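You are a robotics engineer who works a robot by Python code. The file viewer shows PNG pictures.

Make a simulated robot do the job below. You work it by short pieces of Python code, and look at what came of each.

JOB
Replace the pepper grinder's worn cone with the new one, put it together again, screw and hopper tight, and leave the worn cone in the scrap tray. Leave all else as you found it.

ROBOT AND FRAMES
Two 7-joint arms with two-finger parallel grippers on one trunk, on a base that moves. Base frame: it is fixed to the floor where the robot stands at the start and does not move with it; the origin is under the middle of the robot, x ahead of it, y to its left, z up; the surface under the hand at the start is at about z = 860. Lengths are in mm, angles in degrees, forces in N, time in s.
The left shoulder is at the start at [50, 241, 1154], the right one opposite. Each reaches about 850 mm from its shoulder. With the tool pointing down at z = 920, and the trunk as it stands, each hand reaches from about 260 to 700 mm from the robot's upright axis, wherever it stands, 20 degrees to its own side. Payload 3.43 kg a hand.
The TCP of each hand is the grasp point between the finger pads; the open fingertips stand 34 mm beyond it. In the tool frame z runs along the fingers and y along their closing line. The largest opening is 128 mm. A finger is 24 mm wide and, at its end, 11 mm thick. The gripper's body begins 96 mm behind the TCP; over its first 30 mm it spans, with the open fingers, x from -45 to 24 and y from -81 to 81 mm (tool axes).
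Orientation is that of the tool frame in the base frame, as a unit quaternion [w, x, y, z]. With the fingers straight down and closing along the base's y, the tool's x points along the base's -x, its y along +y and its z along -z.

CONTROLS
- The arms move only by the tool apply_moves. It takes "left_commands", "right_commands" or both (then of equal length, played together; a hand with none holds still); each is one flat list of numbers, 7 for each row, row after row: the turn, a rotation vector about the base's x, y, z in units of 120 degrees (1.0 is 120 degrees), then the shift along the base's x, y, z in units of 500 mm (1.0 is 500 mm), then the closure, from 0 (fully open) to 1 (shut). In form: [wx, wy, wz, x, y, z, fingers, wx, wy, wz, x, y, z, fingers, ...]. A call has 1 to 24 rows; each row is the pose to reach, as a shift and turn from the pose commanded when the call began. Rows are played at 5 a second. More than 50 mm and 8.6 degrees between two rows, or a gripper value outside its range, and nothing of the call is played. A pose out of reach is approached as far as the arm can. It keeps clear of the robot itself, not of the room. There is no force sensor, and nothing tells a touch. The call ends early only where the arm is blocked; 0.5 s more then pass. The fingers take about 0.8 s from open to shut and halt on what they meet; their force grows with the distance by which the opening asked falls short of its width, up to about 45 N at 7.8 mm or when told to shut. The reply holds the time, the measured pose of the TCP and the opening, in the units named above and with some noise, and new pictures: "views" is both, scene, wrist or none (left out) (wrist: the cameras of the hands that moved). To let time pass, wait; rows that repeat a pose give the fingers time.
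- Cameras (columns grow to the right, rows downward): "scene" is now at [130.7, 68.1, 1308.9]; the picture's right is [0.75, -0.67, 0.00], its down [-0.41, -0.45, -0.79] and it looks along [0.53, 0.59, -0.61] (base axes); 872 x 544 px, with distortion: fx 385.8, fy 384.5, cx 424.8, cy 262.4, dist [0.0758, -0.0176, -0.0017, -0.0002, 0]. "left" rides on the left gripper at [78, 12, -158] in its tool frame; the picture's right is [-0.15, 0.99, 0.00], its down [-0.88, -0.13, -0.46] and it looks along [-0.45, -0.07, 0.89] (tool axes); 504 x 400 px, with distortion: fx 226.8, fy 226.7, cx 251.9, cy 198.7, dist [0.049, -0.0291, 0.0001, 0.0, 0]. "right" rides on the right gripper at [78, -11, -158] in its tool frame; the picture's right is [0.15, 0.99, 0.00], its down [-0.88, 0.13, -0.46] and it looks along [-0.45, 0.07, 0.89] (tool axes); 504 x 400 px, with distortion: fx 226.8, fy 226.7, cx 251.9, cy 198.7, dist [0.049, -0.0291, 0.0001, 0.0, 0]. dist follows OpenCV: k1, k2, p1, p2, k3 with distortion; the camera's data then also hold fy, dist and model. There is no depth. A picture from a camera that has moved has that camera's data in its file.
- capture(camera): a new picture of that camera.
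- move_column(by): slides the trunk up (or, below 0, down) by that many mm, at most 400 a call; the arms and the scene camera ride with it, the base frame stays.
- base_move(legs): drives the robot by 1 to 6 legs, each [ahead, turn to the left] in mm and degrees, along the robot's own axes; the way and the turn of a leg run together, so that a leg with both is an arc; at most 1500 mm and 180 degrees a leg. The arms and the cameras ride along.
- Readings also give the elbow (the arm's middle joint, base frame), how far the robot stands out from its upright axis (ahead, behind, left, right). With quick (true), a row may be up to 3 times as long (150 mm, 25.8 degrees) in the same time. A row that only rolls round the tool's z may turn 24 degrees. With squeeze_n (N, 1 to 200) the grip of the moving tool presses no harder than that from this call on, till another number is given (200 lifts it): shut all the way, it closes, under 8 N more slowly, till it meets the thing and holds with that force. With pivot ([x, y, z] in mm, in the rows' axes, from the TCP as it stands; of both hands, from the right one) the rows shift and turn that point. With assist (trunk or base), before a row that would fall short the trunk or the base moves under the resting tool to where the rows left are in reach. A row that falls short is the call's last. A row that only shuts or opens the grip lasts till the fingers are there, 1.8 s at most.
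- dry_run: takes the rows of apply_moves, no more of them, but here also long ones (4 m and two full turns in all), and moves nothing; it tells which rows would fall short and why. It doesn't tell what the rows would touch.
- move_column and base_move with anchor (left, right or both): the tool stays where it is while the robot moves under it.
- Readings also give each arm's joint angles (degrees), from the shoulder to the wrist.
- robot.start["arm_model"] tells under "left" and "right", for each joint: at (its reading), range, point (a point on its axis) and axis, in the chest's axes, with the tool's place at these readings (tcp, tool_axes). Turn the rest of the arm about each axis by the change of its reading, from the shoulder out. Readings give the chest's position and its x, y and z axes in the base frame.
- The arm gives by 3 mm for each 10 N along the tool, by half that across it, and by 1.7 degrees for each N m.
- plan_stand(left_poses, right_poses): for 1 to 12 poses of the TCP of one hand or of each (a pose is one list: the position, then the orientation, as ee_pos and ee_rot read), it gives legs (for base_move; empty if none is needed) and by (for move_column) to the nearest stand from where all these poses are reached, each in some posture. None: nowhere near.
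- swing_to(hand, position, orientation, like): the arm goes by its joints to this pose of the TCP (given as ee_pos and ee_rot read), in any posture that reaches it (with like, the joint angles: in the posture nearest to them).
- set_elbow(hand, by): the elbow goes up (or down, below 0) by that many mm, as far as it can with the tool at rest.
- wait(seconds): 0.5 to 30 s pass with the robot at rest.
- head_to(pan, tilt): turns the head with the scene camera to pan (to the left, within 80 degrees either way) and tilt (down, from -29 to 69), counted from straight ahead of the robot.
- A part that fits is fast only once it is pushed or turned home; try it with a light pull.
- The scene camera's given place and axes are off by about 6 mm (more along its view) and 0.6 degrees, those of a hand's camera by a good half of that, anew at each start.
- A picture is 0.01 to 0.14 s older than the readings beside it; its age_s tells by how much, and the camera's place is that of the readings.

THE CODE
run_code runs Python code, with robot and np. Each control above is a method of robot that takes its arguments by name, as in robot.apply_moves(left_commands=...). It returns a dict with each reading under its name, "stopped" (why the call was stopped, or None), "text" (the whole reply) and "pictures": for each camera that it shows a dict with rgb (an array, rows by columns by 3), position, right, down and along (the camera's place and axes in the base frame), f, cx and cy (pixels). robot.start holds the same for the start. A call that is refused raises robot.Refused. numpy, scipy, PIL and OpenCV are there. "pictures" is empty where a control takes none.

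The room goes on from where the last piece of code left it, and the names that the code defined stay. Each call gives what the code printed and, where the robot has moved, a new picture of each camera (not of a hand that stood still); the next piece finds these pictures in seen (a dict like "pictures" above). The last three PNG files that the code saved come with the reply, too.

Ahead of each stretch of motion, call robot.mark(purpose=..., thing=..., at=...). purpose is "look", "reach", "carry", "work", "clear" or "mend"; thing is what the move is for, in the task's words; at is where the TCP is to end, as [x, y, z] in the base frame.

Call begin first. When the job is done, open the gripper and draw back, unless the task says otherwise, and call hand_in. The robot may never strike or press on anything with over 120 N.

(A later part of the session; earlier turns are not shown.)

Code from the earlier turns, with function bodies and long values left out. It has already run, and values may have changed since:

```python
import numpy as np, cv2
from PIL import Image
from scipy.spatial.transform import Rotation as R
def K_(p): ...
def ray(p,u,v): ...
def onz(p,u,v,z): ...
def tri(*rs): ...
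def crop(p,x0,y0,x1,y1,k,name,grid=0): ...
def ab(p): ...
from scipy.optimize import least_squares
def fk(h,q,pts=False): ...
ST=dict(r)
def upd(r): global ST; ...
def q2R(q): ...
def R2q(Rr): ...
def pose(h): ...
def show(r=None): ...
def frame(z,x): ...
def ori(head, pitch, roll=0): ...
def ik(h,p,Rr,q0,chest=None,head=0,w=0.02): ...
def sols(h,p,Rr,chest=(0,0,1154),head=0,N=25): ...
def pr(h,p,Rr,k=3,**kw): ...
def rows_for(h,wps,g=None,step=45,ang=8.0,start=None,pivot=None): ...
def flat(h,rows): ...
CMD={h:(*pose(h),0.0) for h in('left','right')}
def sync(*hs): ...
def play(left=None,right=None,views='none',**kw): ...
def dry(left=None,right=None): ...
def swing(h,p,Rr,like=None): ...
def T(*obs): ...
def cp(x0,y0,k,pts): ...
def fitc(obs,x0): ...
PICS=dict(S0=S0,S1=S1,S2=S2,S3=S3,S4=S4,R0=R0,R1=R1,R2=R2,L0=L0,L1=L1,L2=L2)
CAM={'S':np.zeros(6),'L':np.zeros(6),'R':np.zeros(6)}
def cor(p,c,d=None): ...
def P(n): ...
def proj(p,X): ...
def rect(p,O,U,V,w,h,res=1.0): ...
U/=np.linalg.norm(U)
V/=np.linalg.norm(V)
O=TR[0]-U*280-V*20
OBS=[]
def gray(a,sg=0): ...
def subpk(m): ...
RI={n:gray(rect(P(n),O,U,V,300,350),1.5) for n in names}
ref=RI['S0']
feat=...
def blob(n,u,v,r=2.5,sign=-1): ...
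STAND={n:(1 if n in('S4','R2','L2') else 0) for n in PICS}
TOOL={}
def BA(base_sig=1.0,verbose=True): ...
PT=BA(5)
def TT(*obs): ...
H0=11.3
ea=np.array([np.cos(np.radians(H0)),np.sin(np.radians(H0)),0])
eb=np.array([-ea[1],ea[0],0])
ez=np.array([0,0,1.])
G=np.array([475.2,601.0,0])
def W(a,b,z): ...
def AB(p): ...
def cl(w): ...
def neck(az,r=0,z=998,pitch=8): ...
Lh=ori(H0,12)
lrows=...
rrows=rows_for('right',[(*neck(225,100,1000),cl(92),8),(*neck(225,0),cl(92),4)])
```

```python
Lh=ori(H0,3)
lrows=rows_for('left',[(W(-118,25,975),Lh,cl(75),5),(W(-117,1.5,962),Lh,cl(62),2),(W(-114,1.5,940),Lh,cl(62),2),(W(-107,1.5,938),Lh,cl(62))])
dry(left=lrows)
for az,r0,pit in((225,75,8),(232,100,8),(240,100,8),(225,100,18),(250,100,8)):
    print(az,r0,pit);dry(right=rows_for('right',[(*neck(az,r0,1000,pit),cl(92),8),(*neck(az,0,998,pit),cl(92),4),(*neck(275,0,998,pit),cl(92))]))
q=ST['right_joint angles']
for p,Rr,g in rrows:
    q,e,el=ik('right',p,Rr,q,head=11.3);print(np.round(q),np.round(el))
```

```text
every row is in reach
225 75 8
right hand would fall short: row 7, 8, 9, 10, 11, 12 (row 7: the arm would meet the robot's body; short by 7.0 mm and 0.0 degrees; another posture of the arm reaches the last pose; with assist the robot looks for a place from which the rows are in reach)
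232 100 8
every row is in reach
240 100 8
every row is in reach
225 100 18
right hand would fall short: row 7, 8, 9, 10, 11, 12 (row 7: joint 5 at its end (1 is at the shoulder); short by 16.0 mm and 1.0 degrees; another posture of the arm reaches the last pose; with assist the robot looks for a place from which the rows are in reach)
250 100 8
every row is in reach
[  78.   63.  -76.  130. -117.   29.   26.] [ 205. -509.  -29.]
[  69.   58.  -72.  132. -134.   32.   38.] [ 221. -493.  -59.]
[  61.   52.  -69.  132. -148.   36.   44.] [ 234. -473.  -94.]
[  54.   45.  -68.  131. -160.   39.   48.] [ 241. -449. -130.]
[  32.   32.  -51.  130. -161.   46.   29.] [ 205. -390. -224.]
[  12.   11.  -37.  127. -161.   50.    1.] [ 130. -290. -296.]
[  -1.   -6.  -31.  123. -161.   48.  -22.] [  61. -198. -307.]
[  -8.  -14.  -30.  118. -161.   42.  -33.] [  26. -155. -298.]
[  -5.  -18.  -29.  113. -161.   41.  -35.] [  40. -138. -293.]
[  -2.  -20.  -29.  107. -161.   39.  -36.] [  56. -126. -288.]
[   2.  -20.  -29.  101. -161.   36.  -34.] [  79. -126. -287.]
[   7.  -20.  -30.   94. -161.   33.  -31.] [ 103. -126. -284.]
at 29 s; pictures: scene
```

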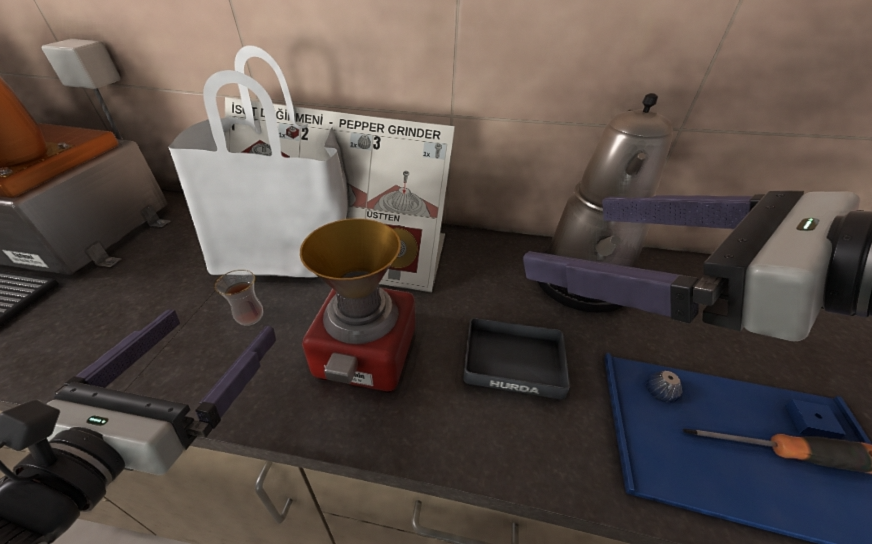

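```python
def fkw(h,q):
    p,Ro,Pt=fk(h,q,True);C=np.array(ST['chest axes']).T;c=np.array(ST['chest position'])
    return c+C@p,R.from_matrix(C@Ro),c+Pt@C.T
def hd(): a=ST['chest axes'][0];return np.degrees(np.arctan2(a[1],a[0]))
def ikw(h,p,Rr,q0,**k): return ik(h,p,Rr,q0,head=hd(),**k)
def simswing(h,q1,n=8):
    q0=np.array(ST[h+'_joint angles'])
    for f in np.linspace(0,1,n):
        p,Rr,Pt=fkw(h,q0+(q1-q0)*f);M=Rr.as_matrix();print(np.round(AB(p)),'tip',np.round(AB(p+34*M[:,2])),'z',np.round(M[:,2],2),'x',np.round(M[:,0],2),'elb',np.round(AB(Pt[3])))
pp,Rr=neck(228,130,1005)
q,e,el=ikw('right',pp,Rr,[65,35,-92,128,-15,-35,-100]);print(q,e,el);simswing('right',q)
qq=q
for az,r0 in((225,60),(225,0),(240,0),(255,0),(270,0),(280,0)):
    qq,e,el=ikw('right',*neck(az,r0),qq);print(az,np.round(qq),round(e,1),np.round(el))
```

```text
[ 55.17  31.41 -92.18 124.09 -24.73 -45.68 -97.97] 0.0032261986322461647 [ 275.26 -385.68 -157.72]
[ -37. -275. 1166.] tip [ -19. -249. 1153.] z [ 0.37  0.85 -0.37] x [0.15 0.34 0.93] elb [-328. -702. 1217.]
[ -66. -219. 1162.] tip [ -52. -189. 1153.] z [ 0.21  0.94 -0.25] x [0.07 0.24 0.97] elb [-305. -689. 1202.]
[ -85. -178. 1165.] tip [ -74. -146. 1161.] z [ 0.12  0.99 -0.1 ] x [0.04 0.1  0.99] elb [-286. -673. 1184.]
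[ -92. -150. 1165.] tip [ -81. -118. 1167.] z [0.12 0.99 0.03] x [ 0.03 -0.04  1.  ] elb [-269. -656. 1164.]
[ -88. -130. 1155.] tip [ -75.  -99. 1159.] z [0.19 0.97 0.12] x [ 0.02 -0.12  0.99] elb [-256. -637. 1141.]
[ -79. -116. 1128.] tip [ -63.  -87. 1132.] z [0.31 0.94 0.12] x [ 0.03 -0.13  0.99] elb [-248. -616. 1117.]
[ -76. -105. 1083.] tip [ -56.  -78. 1084.] z [0.43 0.9  0.03] x [ 0.04 -0.05  1.  ] elb [-243. -594. 1092.]
[ -86.  -96. 1023.] tip [ -64.  -71. 1018.] z [ 0.51  0.85 -0.14] x [0.07 0.12 0.99] elb [-242. -570. 1067.]
225 [ 55.  19. -91. 109. -24. -46. -97.] 0.0 [ 296. -323. -171.]
225 [ 57.  10. -90.  95. -24. -40. -95.] 0.0 [ 308. -277. -169.]
240 [ 61.  15. -89.  90. -23. -17. -93.] 0.0 [ 315. -303. -149.]
255 [ 62.  15. -87.  80. -23.   9. -94.] 0.0 [ 320. -304. -141.]
270 [ 65.  10. -85.  63. -21.  36. -98.] 0.0 [ 330. -276. -130.]
280 [  67.    3.  -85.   46.  -20.   55. -100.] 0.0 [ 337. -235. -120.]
at 29 s; pictures: none, as the robot has not moved
```

```python
robot.mark(purpose="reach",thing="hopper neck",at=W(0,0,998).tolist())
swing('right',pp,Rr,q);show()
rrows=rows_for('right',[(*neck(225,75,998),cl(92),9)])
lrows=rows_for('left',[(W(-118,25,975),Lh,cl(75),5),(W(-117,1.5,962),Lh,cl(62),2),(W(-114,1.5,940),Lh,cl(62),2)])
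t=dry(left=lrows,right=rrows)
if 'every' in t:
    robot.mark(purpose="reach",thing="grinder's spout (to steady the body) and hopper neck",at=W(-114,1.5,940).tolist())
    r=play(left=lrows,right=rrows);show()
```

```text
t 31.7 stopped None
left [334.0, 737.2, 985.0] z [ 0.97  0.19 -0.14] x [0.14 0.03 0.99] w 128.0 q [-43.1, 23.9, 16.6, 136.8, 2.9, -15.0, -153.8] elb [-192.8, 660.3, 1005.2]
right [409.2, 489.0, 1023.7] z [ 0.5   0.85 -0.14] x [0.07 0.12 0.99] w 127.9 q [54.7, 31.5, -91.6, 124.2, -24.2, -45.5, -98.7] elb [347.2, -5.3, 1063.2]
base [2.9, 317.9, 11.3] out [511.0, 280.0, 435.0, 443.0] chest [4.4, 319.7, 1225.0] [-396.0, 5.0]
every row is in reach
t 35.3 stopped None
left [361.4, 580.8, 940.6] z [ 0.98  0.2  -0.06] x [0.06 0.02 1.  ] w 61.9 q [-34.6, 14.5, -20.4, 128.5, -80.0, -25.4, -99.6] elb [-160.2, 604.5, 965.3]
right [434.5, 540.3, 1008.0] z [ 0.55  0.82 -0.14] x [0.08 0.12 0.99] w 92.1 q [54.4, 21.0, -90.5, 112.0, -24.4, -46.5, -98.1] elb [352.3, 49.2, 1051.1]
base [2.9, 318.0, 11.3] out [531.0, 280.0, 374.0, 385.0] chest [4.5, 319.7, 1225.6] [-396.0, 5.0]
at 35 s; pictures: scene, right, left
```

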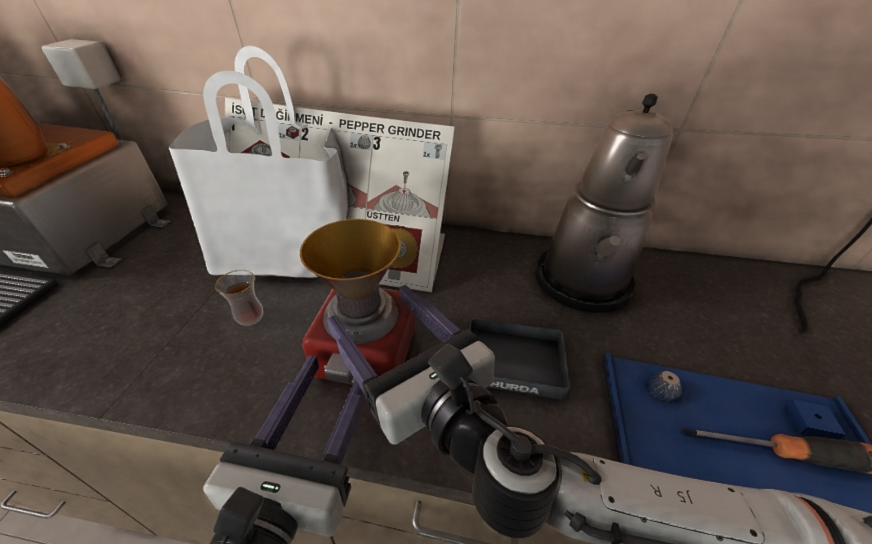

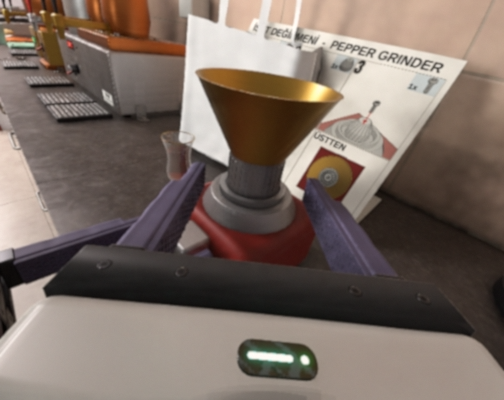

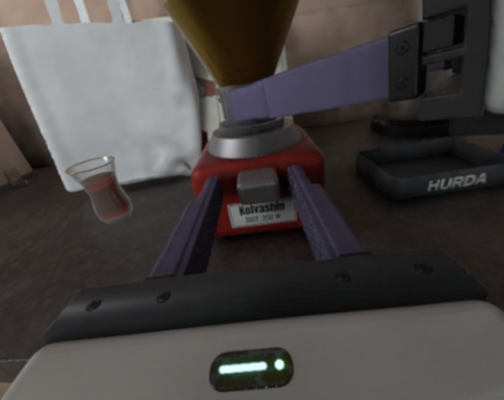

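```python
cnt={'S':5,'L':3,'R':3}
def keep(pics=None):
    pics=pics or seen;out={}
    for c,p in pics.items():
        k=c[0].upper();n=k+str(cnt[k]);cnt[k]+=1;PICS[n]=p;out[k]=n
        if k!='S':TOOL[n]=pose(c)
    print(out);return out
def circ(c,r,n=48,ax=None):
    th=np.linspace(0,2*np.pi,n);return np.array(c)+r*np.c_[np.cos(th),np.sin(th),0*th]
def over(n,box,k,name,lines=(),pts=(),grid=20,gain=1):
    p=P(n);x0,y0,x1,y1=box;im=np.clip(p['rgb'].astype(float)*gain,0,255).astype(np.uint8);a=crop(im,x0,y0,x1,y1,k,name,grid)
    f=lambda X:np.round(((proj(p,X)-[x0,y0]+.5)*k-.5)*16).astype(np.int32)
    for L in lines: cv2.polylines(a,[f(L)],False,(0,255,0),1,cv2.LINE_AA,4)
    for X in pts:
        for u in f(X): cv2.circle(a,tuple(int(v) for v in u),40,(0,255,255),1,cv2.LINE_AA,4)
    Image.fromarray(a).save(name)
def fingers(h):
    p,Rr=pose(h);w=ST[h+'_gripper_width']/2
    return [p+Rr.apply([[-12,sg*w,0],[-12,sg*w,34],[12,sg*w,34],[12,sg*w,0]]) for sg in(1,-1)]
k_=keep()
model=[circ(W(0,0,1081),62),circ(W(0,0,1015),30),circ(W(0,0,980),30),circ(W(0,0,954.4),55),np.array([W(-66,-16,947),W(-97,-16,947),W(-97,19,947),W(-66,19,947)])]
over('L3',(180,70,340,250),5,'a.png',model+fingers('left')+fingers('right'),gain=1.5)
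over('R3',(170,55,350,270),5,'b.png',model+fingers('right'))
```

```text
{'S': 'S5', 'R': 'R3', 'L': 'L3'}
at 35 s; pictures: a.png, b.png
```

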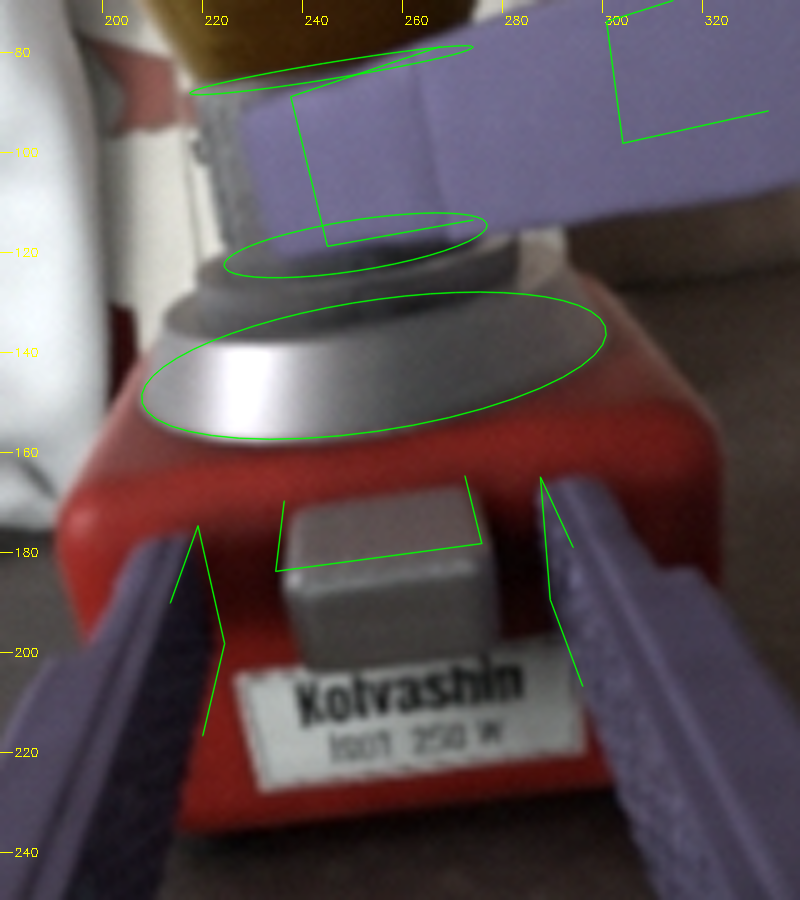

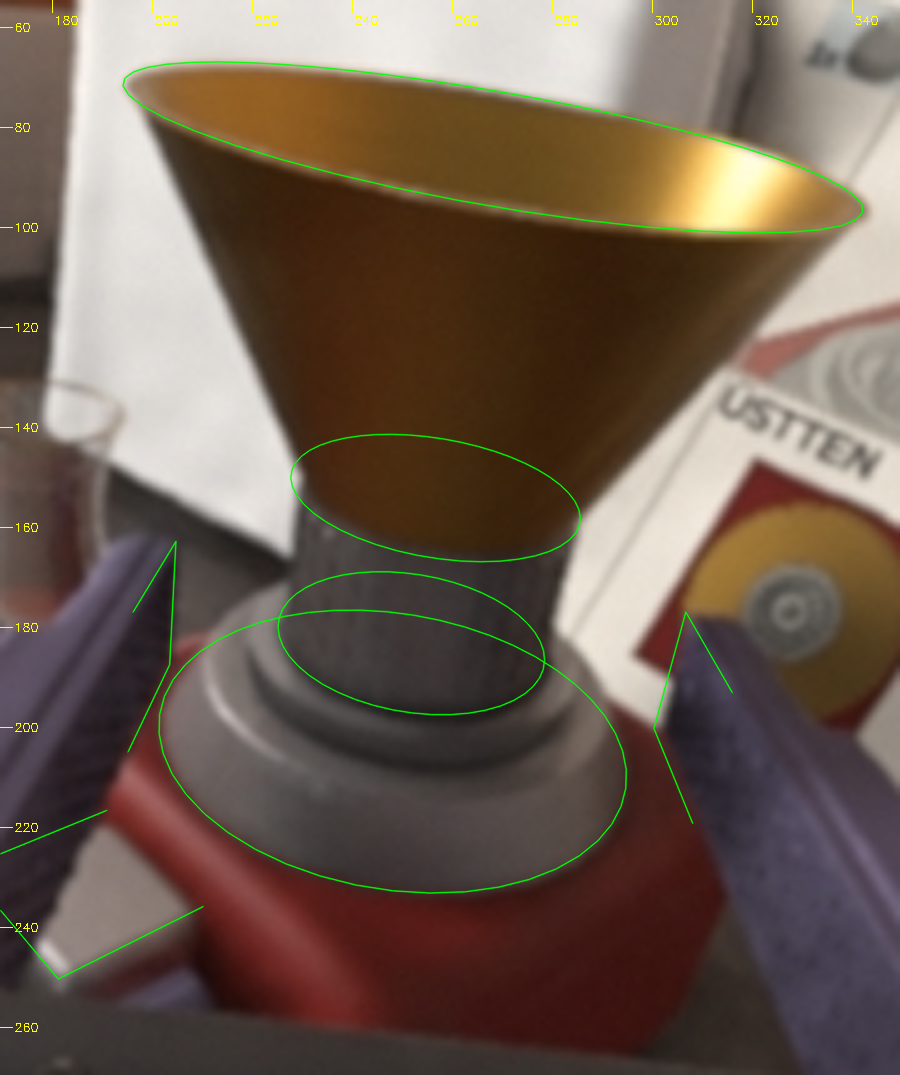

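```python
def err(h):
    p,Rr=pose(h);p0,R0_,_=CMD[h]
    return np.round(AB(p)-AB(p0),1),np.round(np.degrees((Rr*R0_.inv()).as_rotvec()),2),ST[h+'_gripper_width']
print(err('left'),err('right'))
lrows=rows_for('left',[(W(-107,0,938),Lh,cl(52),2),(None,None,cl(40),2),(None,None,1.0,1)])
rrows=rows_for('right',[(*neck(225,0,998),cl(84),4),(None,None,1.0,1)])
r=play(left=lrows,right=rrows);print(r['t'],err('left'),err('right'))
robot.mark(purpose="work",thing="hopper (unscrew)",at=W(0,0,998).tolist())
r=play(right=rows_for('right',[(*neck(245,0,998),1.0,5)]));print(r['t'],err('left'),err('right'))
```

```text
(array([-1.6,  1. ,  0.6]), array([-0.3 ,  0.31, -0.01]), 61.9) (array([ 0.7,  1. , -0.4]), array([-0.14,  0.02,  0.03]), 92.1)
37.9 (array([-0.7, -2.2,  0.4]), array([-0.14,  0.16, -0.34]), 35.9) (array([0.6, 1.4, 1. ]), array([ 0.07, -0.05, -0.12]), 57.7)
39.3 (array([-0.7, -2.2,  0.4]), array([-0.04,  0.01, -0.26]), 35.9) (array([-1.5,  2. , -0.4]), array([ 0.3 , -0.05, -0.53]), 57.7)
at 39 s; pictures: scene, right, left
```

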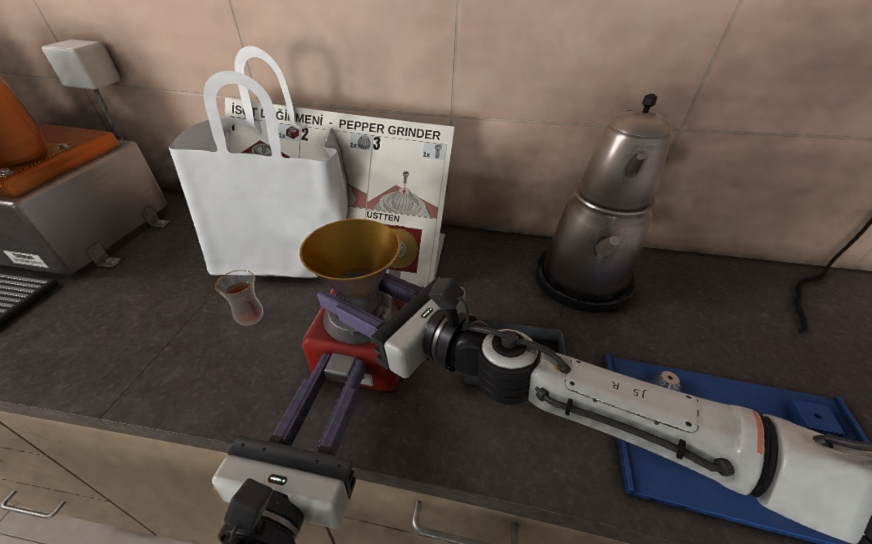

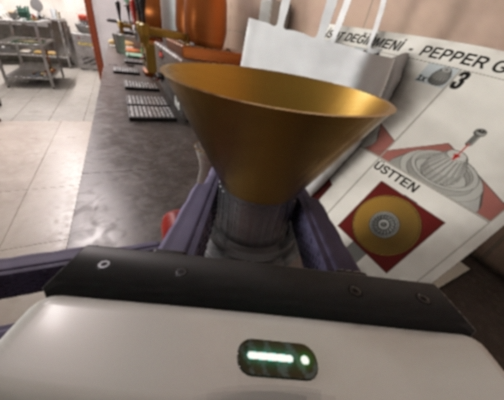

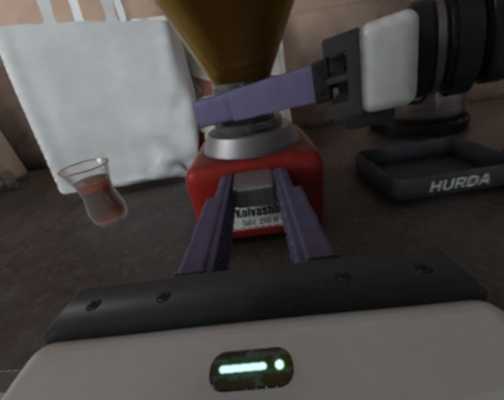

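```python
def neck2(az,z=998,r=0,da=-0.3,db=0.8): 
    p,Rr=neck(az,r,z);return p+da*ea+db*eb,Rr
print(dry(right=rows_for('right',[(*neck2(280),1.0,7)])))
r=play(right=rows_for('right',[(*neck2(262,998.3),1.0,3)]));e=err('right');print(r['t'],err('left'),e)
if e[1][2]>-1.3:
    r=play(right=rows_for('right',[(*neck2(279,998.6),1.0,3)]));e=err('right');print(r['t'],err('left'),e)
    r=play(right=rows_for('right',[(*neck2(279,1002),1.0,1)]));e=err('right');print(r['t'],err('left'),e)
show()
```

```text
every row is in reach
every row is in reach
40.2 (array([-0.7, -2.2,  0.4]), array([-0.12,  0.  , -0.17]), 35.9) (array([-1.5,  2.1,  0.5]), array([ 0.26,  0.06, -0.14]), 57.7)
41.1 (array([-0.7, -2.2,  0.4]), array([-0.04,  0.01, -0.26]), 35.9) (array([-1.4,  1.5,  1. ]), array([ 0.35,  0.14, -0.16]), 57.7)
41.5 (array([-0.7, -2.2,  0.4]), array([-0.04,  0.01, -0.26]), 35.9) (array([-1.3,  1.5, -2.4]), array([0.29, 0.09, 0.02]), 57.7)
t 41.5 stopped None
left [370.0, 577.7, 938.4] z [ 0.98  0.19 -0.05] x [0.05 0.01 1.  ] w 35.9 q [-32.8, 14.2, -20.6, 127.2, -78.9, -25.2, -100.6] elb [-153.1, 607.3, 960.1]
right [473.2, 602.9, 999.6] z [-0.34  0.93 -0.13] x [-0.05  0.12  0.99] w 57.7 q [65.3, 3.4, -81.9, 48.2, -23.8, 53.0, -98.7] elb [374.7, 150.2, 1096.9]
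base [2.9, 317.9, 11.3] out [602.0, 280.0, 372.0, 308.0] chest [3.8, 320.5, 1224.5] [-396.0, 5.0]
at 42 s; pictures: scene, right
```

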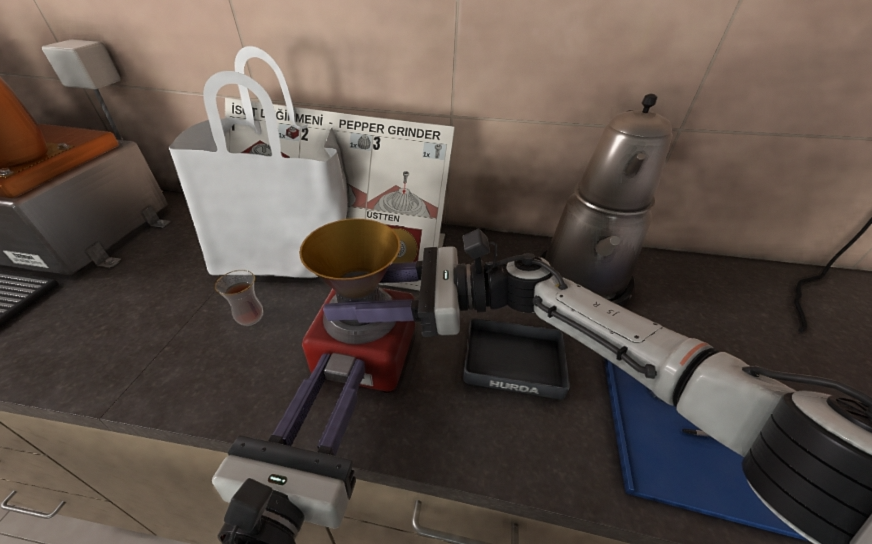

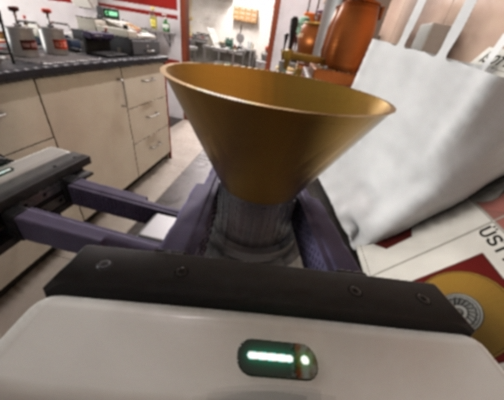

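```python
G=G-1.2*ea-0.7*eb
def stroke_off(a0,a1,z,lift=3.0):
    pn,Rn,_=CMD['right'];pm,_r=pose('right')
    rows=rows_for('right',[(np.r_[pn[:2],pm[2]],None,cl(74),1),(*neck(a0,0,z),cl(74)),(None,None,1.0,1)])
    r=play(right=rows);z0=pose('right')[0][2];e0=err('right')
    rows=rows_for('right',[(*neck(a1-8,0,z0+0.6),1.0),(*neck(a1,0,z0+0.6+lift),1.0)])
    r=play(right=rows);print(r['t'],'grip',e0,'\n   end',err('right'),'rise',round(pose('right')[0][2]-z0,1),'L',err('left'))
    return pose('right')[0][2]-z0
t=dry(right=rows_for('right',[(*neck(216,0,999),cl(74)),(*neck(284,0,999),cl(74))]))
if 'every' in t: stroke_off(216,284,999)
```

```text
every row is in reach
47.0 grip (array([1.4, 0.6, 0.7]), array([ 0.17,  0.12, -0.11]), 57.1) 
   end (array([-0.9, -0. , -3.8]), array([ 0.25,  0.24, -0.34]), 57.1) rise -0.2 L (array([-0.7, -2.2,  0.4]), array([-0.04,  0.01, -0.26]), 35.9)
at 47 s; pictures: scene, right
```

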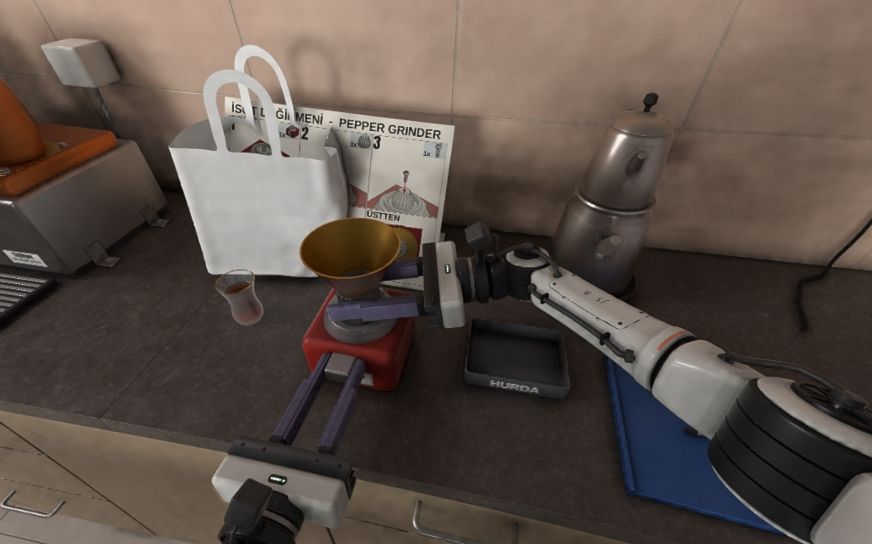

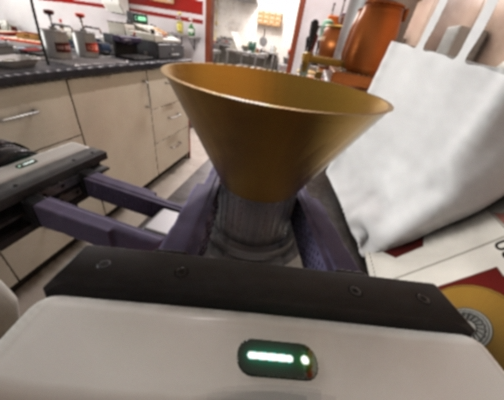

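```python
pl=robot.capture(camera='left')['pictures']['left']
k_=keep({'left':pl,'right':seen['right'],'scene':seen['scene']})
model=[circ(W(0,0,1081),62),circ(W(0,0,1015),30),circ(W(0,0,980),30),circ(W(0,0,954.4),55)]
over(k_['L'],(150,0,340,170),5,'a.png',model,gain=1.5)
over(k_['S'],(290,205,420,345),6,'b.png',model,gain=1.3)
over('S4',(290,205,420,345),6,'c.png',model,gain=1.3)
```

```text
{'L': 'L4', 'R': 'R4', 'S': 'S6'}
at 47 s; pictures: a.png, b.png, c.png
```

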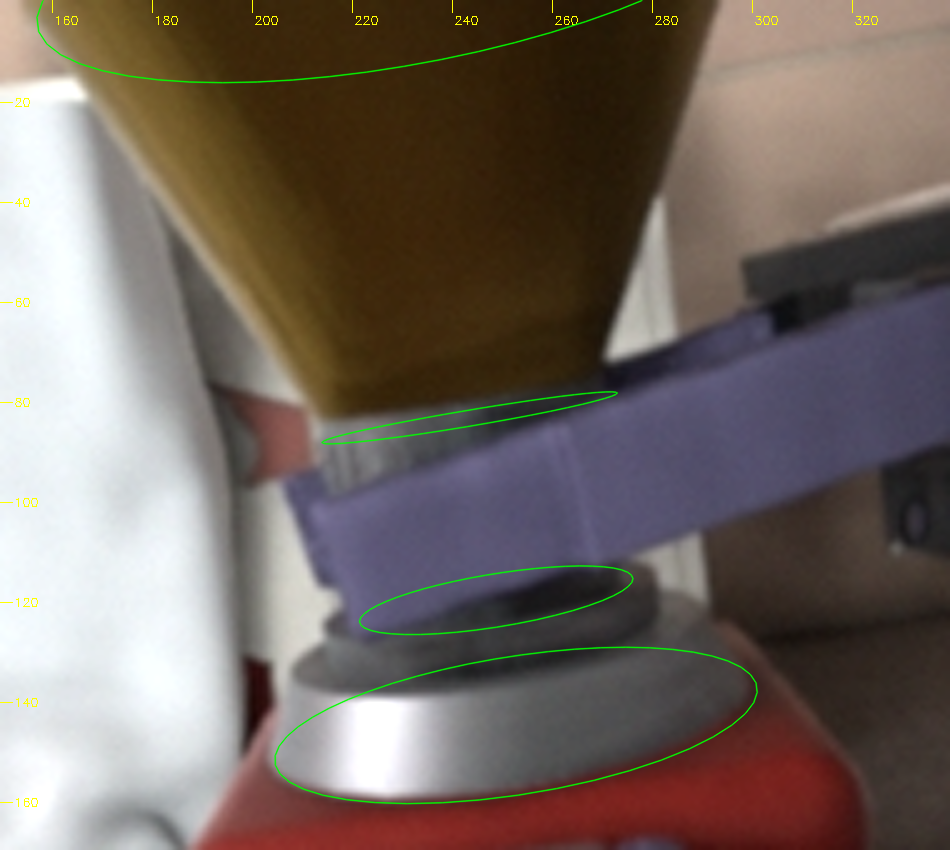

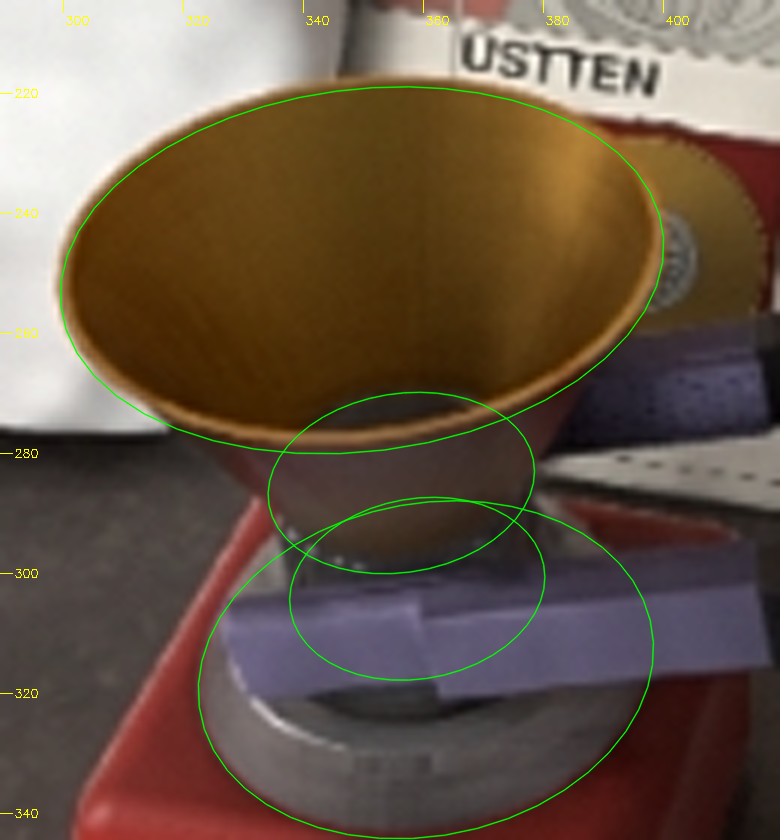

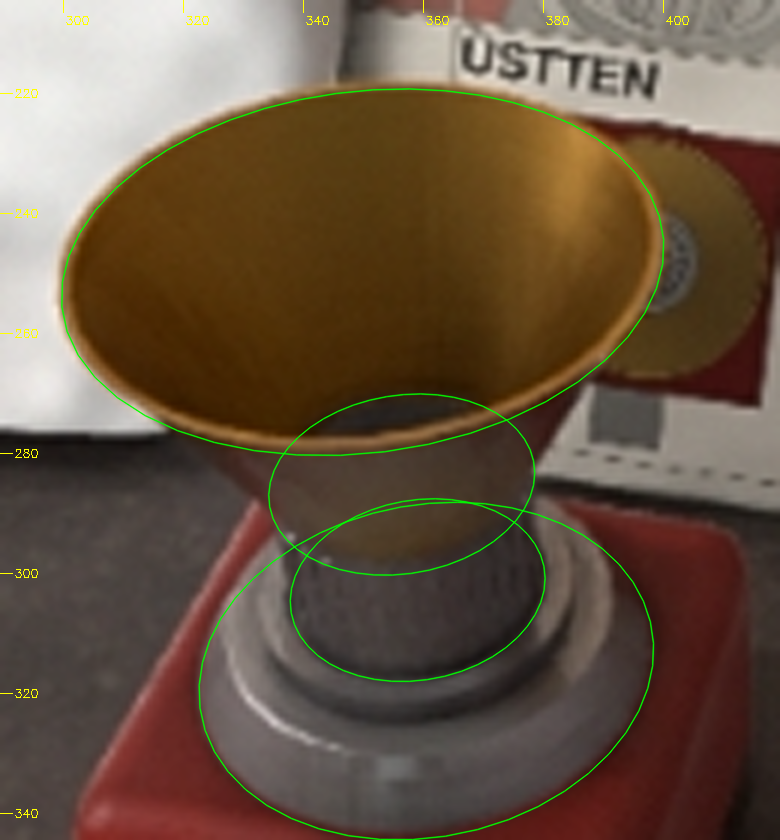

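```python
G=G+0.6*ea
turned=122;zg=999.5
for i in range(3):
    d=stroke_off(216,284,zg);turned+=68;zg+=.4
    if d>2.0: break
print(turned)
```

```text
52.6 grip (array([-0. ,  0.2, -0.8]), array([ 0.12,  0.01, -0.21]), 57.3) 
   end (array([-1.3,  0.8, -2.3]), array([0.24, 0.27, 0.1 ]), 57.0) rise 1.3 L (array([-0.7, -2.2,  0.4]), array([-0.04,  0.01, -0.26]), 35.9)
58.4 grip (array([0.1, 0.4, 0. ]), array([ 0.3 , -0.17, -0.1 ]), 57.4) 
   end (array([-1.4,  1.1, -3.6]), array([0.12, 0.26, 0.35]), 57.4) rise 0.0 L (array([-0.7, -2.2,  0.4]), array([-0.05,  0.09, -0.43]), 35.9)
64.1 grip (array([ 0.4, -0.1, -0.1]), array([-0.25,  0.02, -0.34]), 57.0) 
   end (array([-0.7,  1.4, -2.7]), array([0.18, 0.01, 0.01]), 57.2) rise 0.9 L (array([-0.7, -2.2,  0.4]), array([-0.12,  0.  , -0.34]), 35.9)
326
at 64 s; pictures: scene
```

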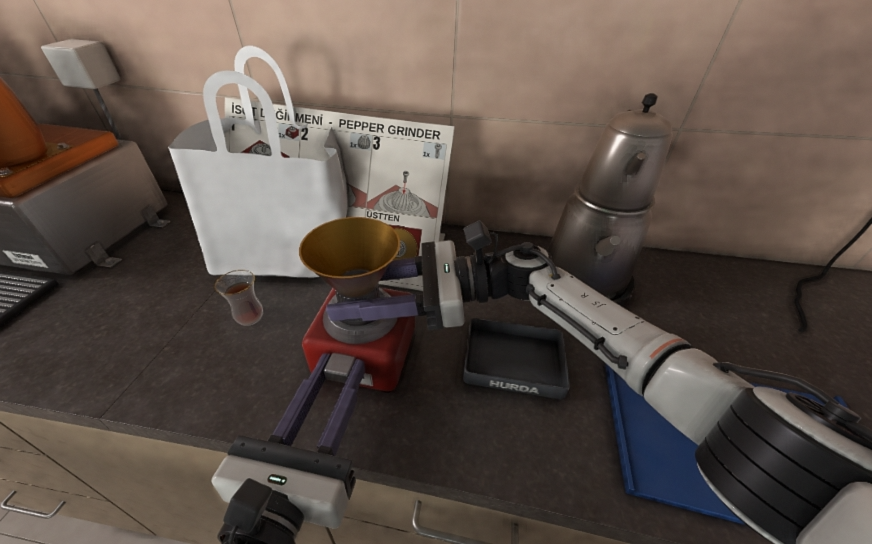

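```python
def hopz(n):
    p=P(n);g=p['rgb'].astype(np.float32);y=g[...,0]-g[...,2];y=y/(g.sum(2)+10)
    out=[]
    for az in np.arange(135,200,8):
        zs=np.arange(1008,1032,.1);X=np.array([W(29.5*np.cos(np.radians(az)),29.5*np.sin(np.radians(az)),z) for z in zs]);uv=proj(p,X).astype(np.float32)
        v=cv2.remap(y,uv[None,:,0],uv[None,:,1],cv2.INTER_LINEAR)[0];v=np.convolve(v,np.ones(9)/9,'same');d=np.diff(v[10:-10]);d=np.convolve(d,np.hanning(15),'same')
        out.append(zs[10+d.argmax()])
    return np.array(out)
k_=keep({'left':robot.capture(camera='left')['pictures']['left']})
print(hopz('L3'),hopz('L4'),hopz(k_['L']))
over(k_['L'],(150,0,340,170),5,'a.png',model,gain=1.5)
```

```text
{'L': 'L5'}
[1017.3 1017.8 1017.4 1017.5 1017.2 1017.2 1017.1 1017.3 1018. ] [1019.5 1019.7 1019.5 1019.4 1019.3 1019.4 1019.2 1019.3 1019.4] [1021.1 1020.9 1021.  1021.1 1020.9 1020.9 1020.7 1020.8 1020.6]
at 64 s; pictures: a.png
```

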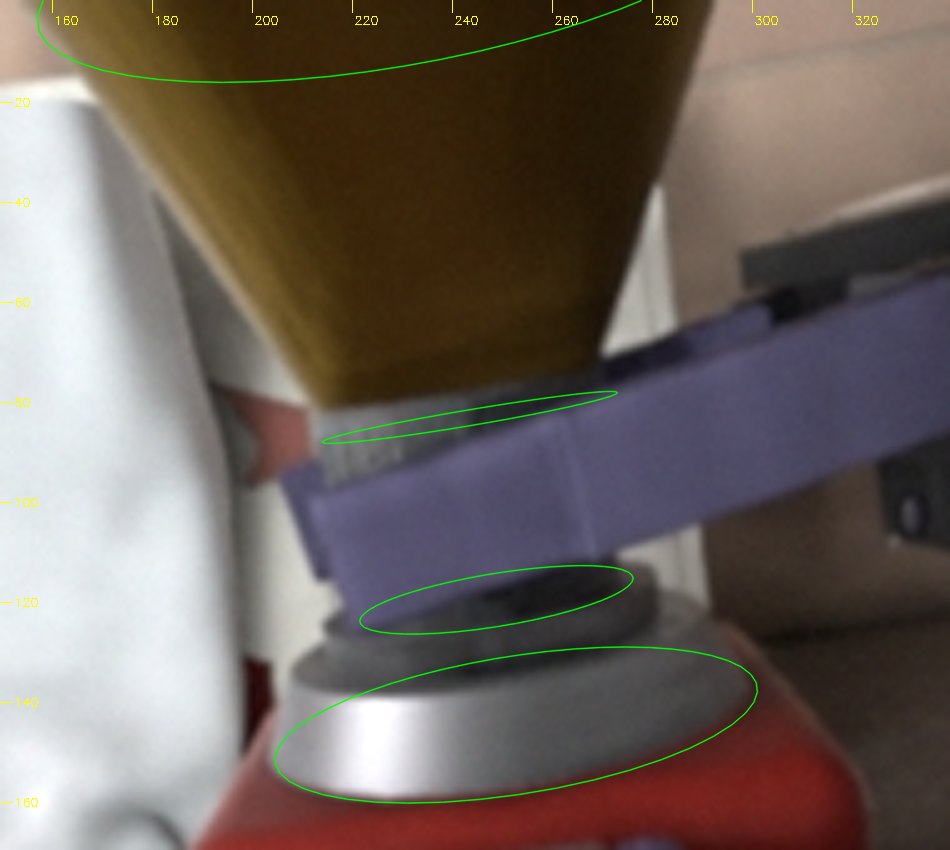

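```python
def hz():
    PICS['Ltmp']=robot.capture(camera='left')['pictures']['left'];return np.median(hopz('Ltmp'))
for i in range(3):
    d=stroke_off(216,284,zg);turned+=68;zg+=.55;print(turned,hz())
    if d>2.2: break
```

```text
69.7 grip (array([ 0.1, -0. , -1.7]), array([-0.04, -0.06, -0.34]), 56.6) 
   end (array([-1.6,  0.8, -1.3]), array([ 0.07, -0.  ,  0.11]), 56.6) rise 2.3 L (array([-0.8, -2.2,  0.4]), array([-0.12,  0.  , -0.34]), 35.9)
394 1021.6000000000031
at 70 s; pictures: scene
```

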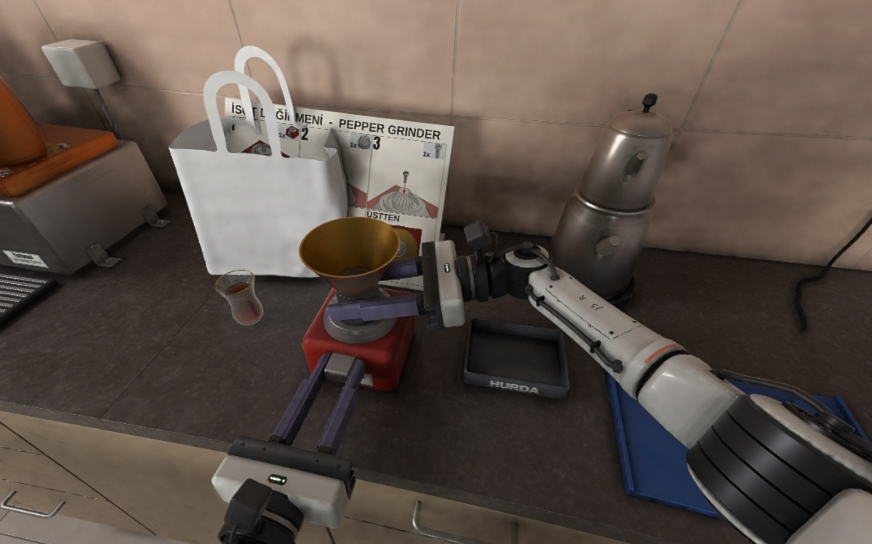

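```python
hprev=1021.6
def stroke_off(a0,a1,z,lift=3.5):
    pn,Rn,_=CMD['right'];pm,_r=pose('right')
    rows=rows_for('right',[(np.r_[pn[:2],pm[2]],None,cl(74),1),(*neck(a0,0,z),cl(74)),(None,None,1.0,1),(*neck(a1-8,0,z+0.6),1.0),(*neck(a1,0,z+0.6+lift),1.0)])
    r=play(right=rows);print(r['t'],'end',err('right'),'L',err('left'))
for i in range(3):
    stroke_off(216,284,zg);turned+=68;zg+=.55;h=hz();print(turned,h)
    d=h-hprev;hprev=h
    if d>1.5 or d<0.2: break
```

```text
75.1 end (array([-1.2,  2.2, -3.8]), array([-0.12,  0.01,  0.07]), 56.6) L (array([-0.8, -2.1,  0.4]), array([-0.12,  0.  , -0.17]), 35.9)
462 1022.1000000000032
80.5 end (array([-0.1,  1.1, -5.4]), array([-0.13, -0.19, -0.22]), 56.6) L (array([-0.8, -2.1,  0.4]), array([-0.13,  0.16, -0.17]), 35.8)
530 1022.6000000000033
86.6 end (array([-1.3,  0.2, -3.5]), array([0.08, 0.18, 0.17]), 56.6) L (array([-0.8, -2.1,  0.4]), array([-0.13,  0.16, -0.17]), 35.8)
598 1024.0000000000036
at 87 s; pictures: scene
```

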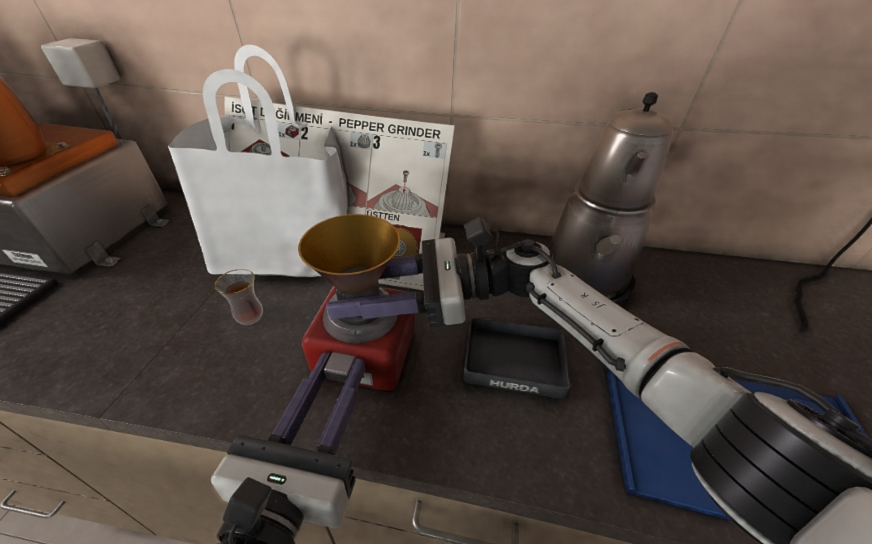

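```python
p,Rr,_=CMD['right']
r=play(right=rows_for('right',[(p+3*ez,None,1.0)]));print(err('right'),err('left'),hz())
over('Ltmp',(150,0,340,170),5,'a.png',model,gain=1.5);show()
```

```text
(array([ 0.2,  1. , -2. ]), array([ 0.25, -0.03, -0.06]), 56.6) (array([-0.8, -2.1,  0.4]), array([-0.05,  0.09, -0.43]), 35.8) 1028.5000000000045
t 87.3 stopped None
left [369.9, 577.8, 938.4] z [ 0.98  0.19 -0.05] x [0.05 0.01 1.  ] w 35.8 q [-32.9, 14.2, -20.5, 127.6, -78.1, -25.1, -101.5] elb [-152.2, 607.0, 960.3]
right [474.8, 601.2, 1007.4] z [-0.42  0.9  -0.14] x [-0.06  0.12  0.99] w 56.6 q [63.3, -2.5, -67.7, 38.2, -39.6, 65.8, -95.0] elb [366.4, 179.7, 1093.9]
base [3.0, 317.9, 11.3] out [617.0, 280.0, 371.0, 296.0] chest [4.0, 320.1, 1224.9] [-396.0, 5.0]
at 87 s; pictures: scene, right, a.png
```

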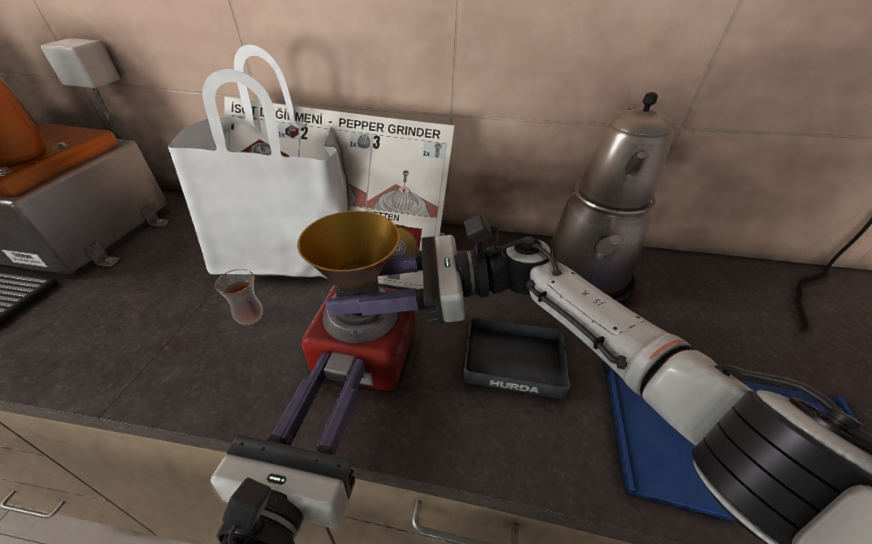

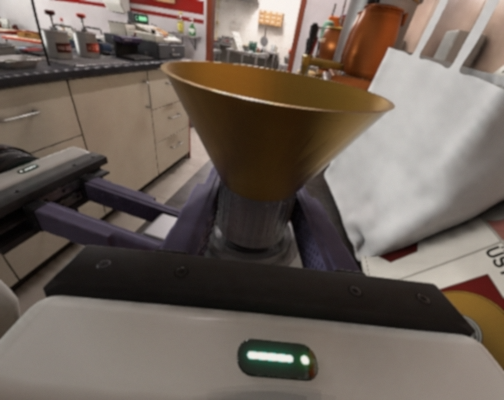

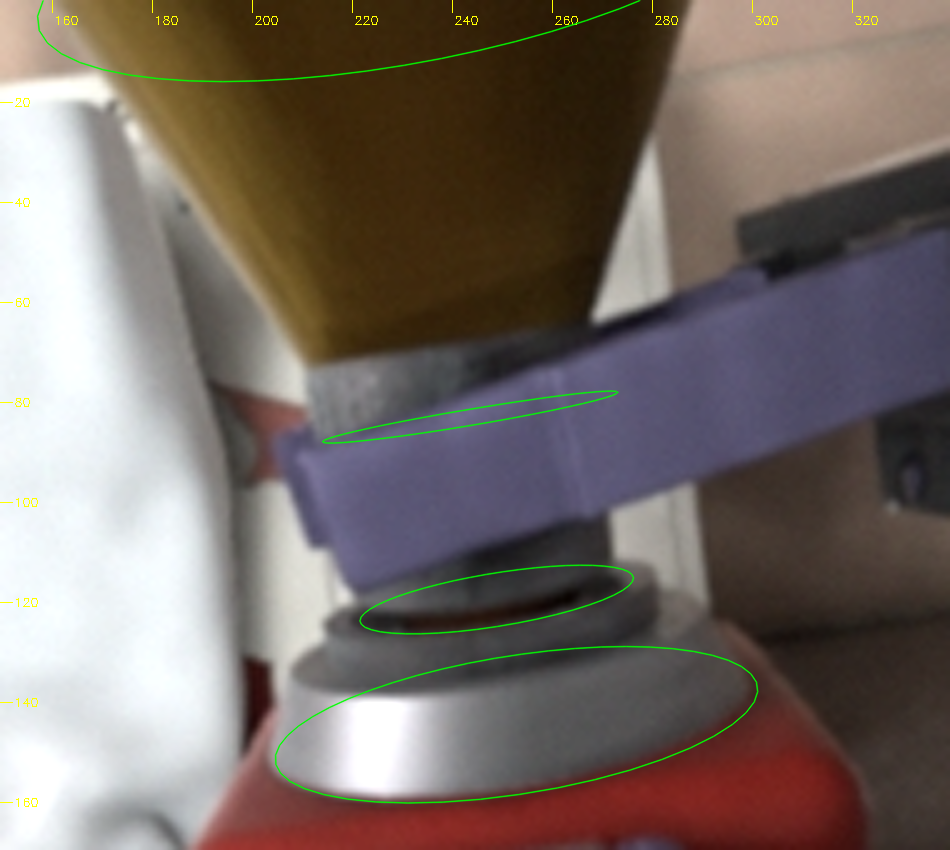

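```python
for n,l in dict(S4=[(160,436),(500,493),(620,518),(628,493),(607,355),(838,397),(466,384),(566,398),(566,338),(586,311)],S1=[(709,299),(560,327),(320,372),(477,320),(253,353)]).items():
    print(n,[np.round(AB(onz(P(n),u,v,860))).tolist() for u,v in l])
print({k:AB(PT[k]) for k in('cone','hole','tipblack')})
p,Rr,_=CMD['right']
HP=W(-98,-790,0)
rows=rows_for('right',[(p+50*ez,None,1.0,3),(W(-10,-120,1062),ori(H0+80,8),1.0),(W(-50,-450,1040),ori(H0+35,8),1.0),(HP+960*ez,ori(H0,8),1.0),(HP+886*ez,None,1.0)])
print(len(rows));dry(right=rows)
q=ST['right_joint angles']
for p_,R_,g in rows[::2]:
    q,e,el=ikw('right',p_,R_,q);print(np.round(q),round(e),np.round(el))
```

```text
S4 [[-182.0, 224.0, 860.0], [-159.0, -224.0, 860.0], [-154.0, -360.0, 860.0], [-124.0, -374.0, 860.0], [81.0, -380.0, 860.0], [79.0, -683.0, 860.0], [-22.0, -165.0, 860.0], [-12.0, -311.0, 860.0], [102.0, -319.0, 860.0], [174.0, -357.0, 860.0]]
S1 [[-152.0, -1009.0, 860.0], [-160.0, -779.0, 860.0], [-166.0, -454.0, 860.0], [-127.0, -671.0, 860.0], [-121.0, -370.0, 860.0]]
{'cone': array([  28.55, -443.22,  899.69]), 'hole': array([  20.94, -618.42,  886.14]), 'tipblack': array([ -33.93, -466.65,  876.43])}
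24
every row is in reach
[ 64.  -1. -68.  42. -40.  64. -92.] 0 [ 332. -219. -128.]
[ 67.   1. -68.  47. -40.  63. -87.] 0 [ 338. -230. -116.]
[ 61.  25. -70.  83. -44.  37. -75.] 0 [ 305. -357. -135.]
[ 58.  43. -72. 103. -46.  20. -69.] 0 [ 255. -440. -122.]
[ 50.  58. -69. 114. -45.  11. -70.] 0 [ 191. -496. -109.]
[ 28.  70. -49. 122. -39.   6. -77.] 0 [ 118. -527. -101.]
[-15.  71.  -6. 125. -37.   6. -81.] 0 [  42. -534. -103.]
[-40.  62.  20. 123. -40.  10. -82.] 0 [ -23. -519. -118.]
[-45.  53.  29. 117. -40.  16. -85.] 0 [ -65. -494. -139.]
[-45.  47.  35. 108. -39.  21. -88.] 0 [ -81. -475. -156.]
[-41.  44.  38.  98. -38.  24. -90.] 0 [ -80. -465. -172.]
[-33.  40.  35.  86. -38.  29. -97.] 0 [ -61. -450. -202.]
at 87 s; pictures: scene
```

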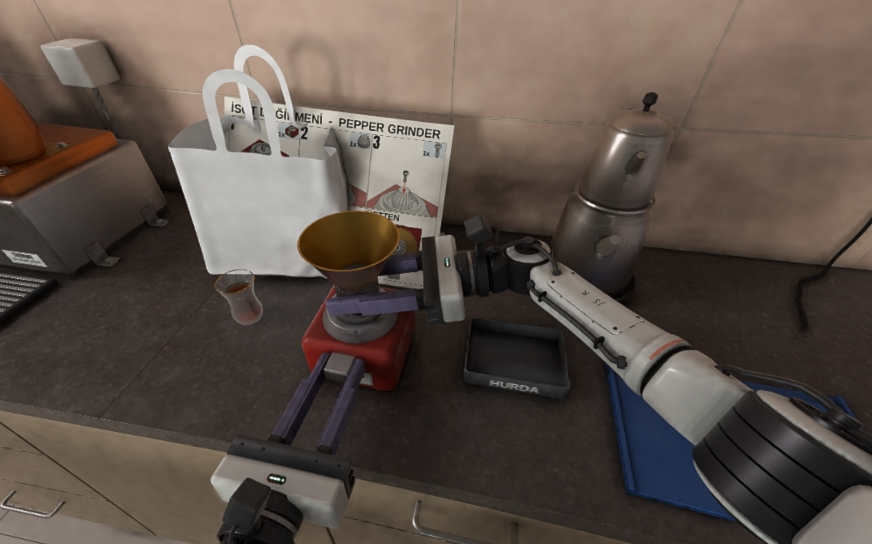

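```python
HP=W(-92,-790,0)
robot.mark(purpose="carry",thing="hopper (to a free spot on the counter)",at=(HP+884*ez).tolist())
p,Rr,_=CMD['right']
rows=rows_for('right',[(p+50*ez,None,1.0,3),(W(-10,-120,1062),ori(H0+80,8),1.0),(W(-50,-450,1040),ori(H0+35,8),1.0),(HP+950*ez,ori(H0,8),1.0),(HP+900*ez,None,1.0,2)])
r=play(right=rows);show();print(err('right'))
pl=robot.capture(camera='left')['pictures']['left'];k_=keep({'left':pl})
over(k_['L'],(180,50,320,170),7,'a.png',gain=1.3,grid=10)
```

```text
t 93.3 stopped None
left [369.9, 577.8, 938.4] z [ 0.98  0.19 -0.06] x [0.05 0.01 1.  ] w 36.0 q [-33.0, 14.0, -20.4, 127.2, -79.0, -24.9, -100.5] elb [-152.6, 605.0, 962.7]
right [537.6, -190.6, 898.8] z [ 0.97  0.2  -0.14] x [0.14 0.02 0.99] w 56.6 q [-29.8, 39.8, 30.9, 81.3, -33.2, 30.3, -103.5] elb [37.8, -129.7, 1017.2]
base [2.9, 317.9, 11.3] out [461.0, 280.0, 370.0, 670.0] chest [3.2, 319.6, 1225.5] [-396.0, 5.0]
(array([-1.3,  2.2, -1.2]), array([0.3 , 0.1 , 0.08]), 56.6)
{'L': 'L6'}
at 93 s; pictures: scene, right, a.png
```

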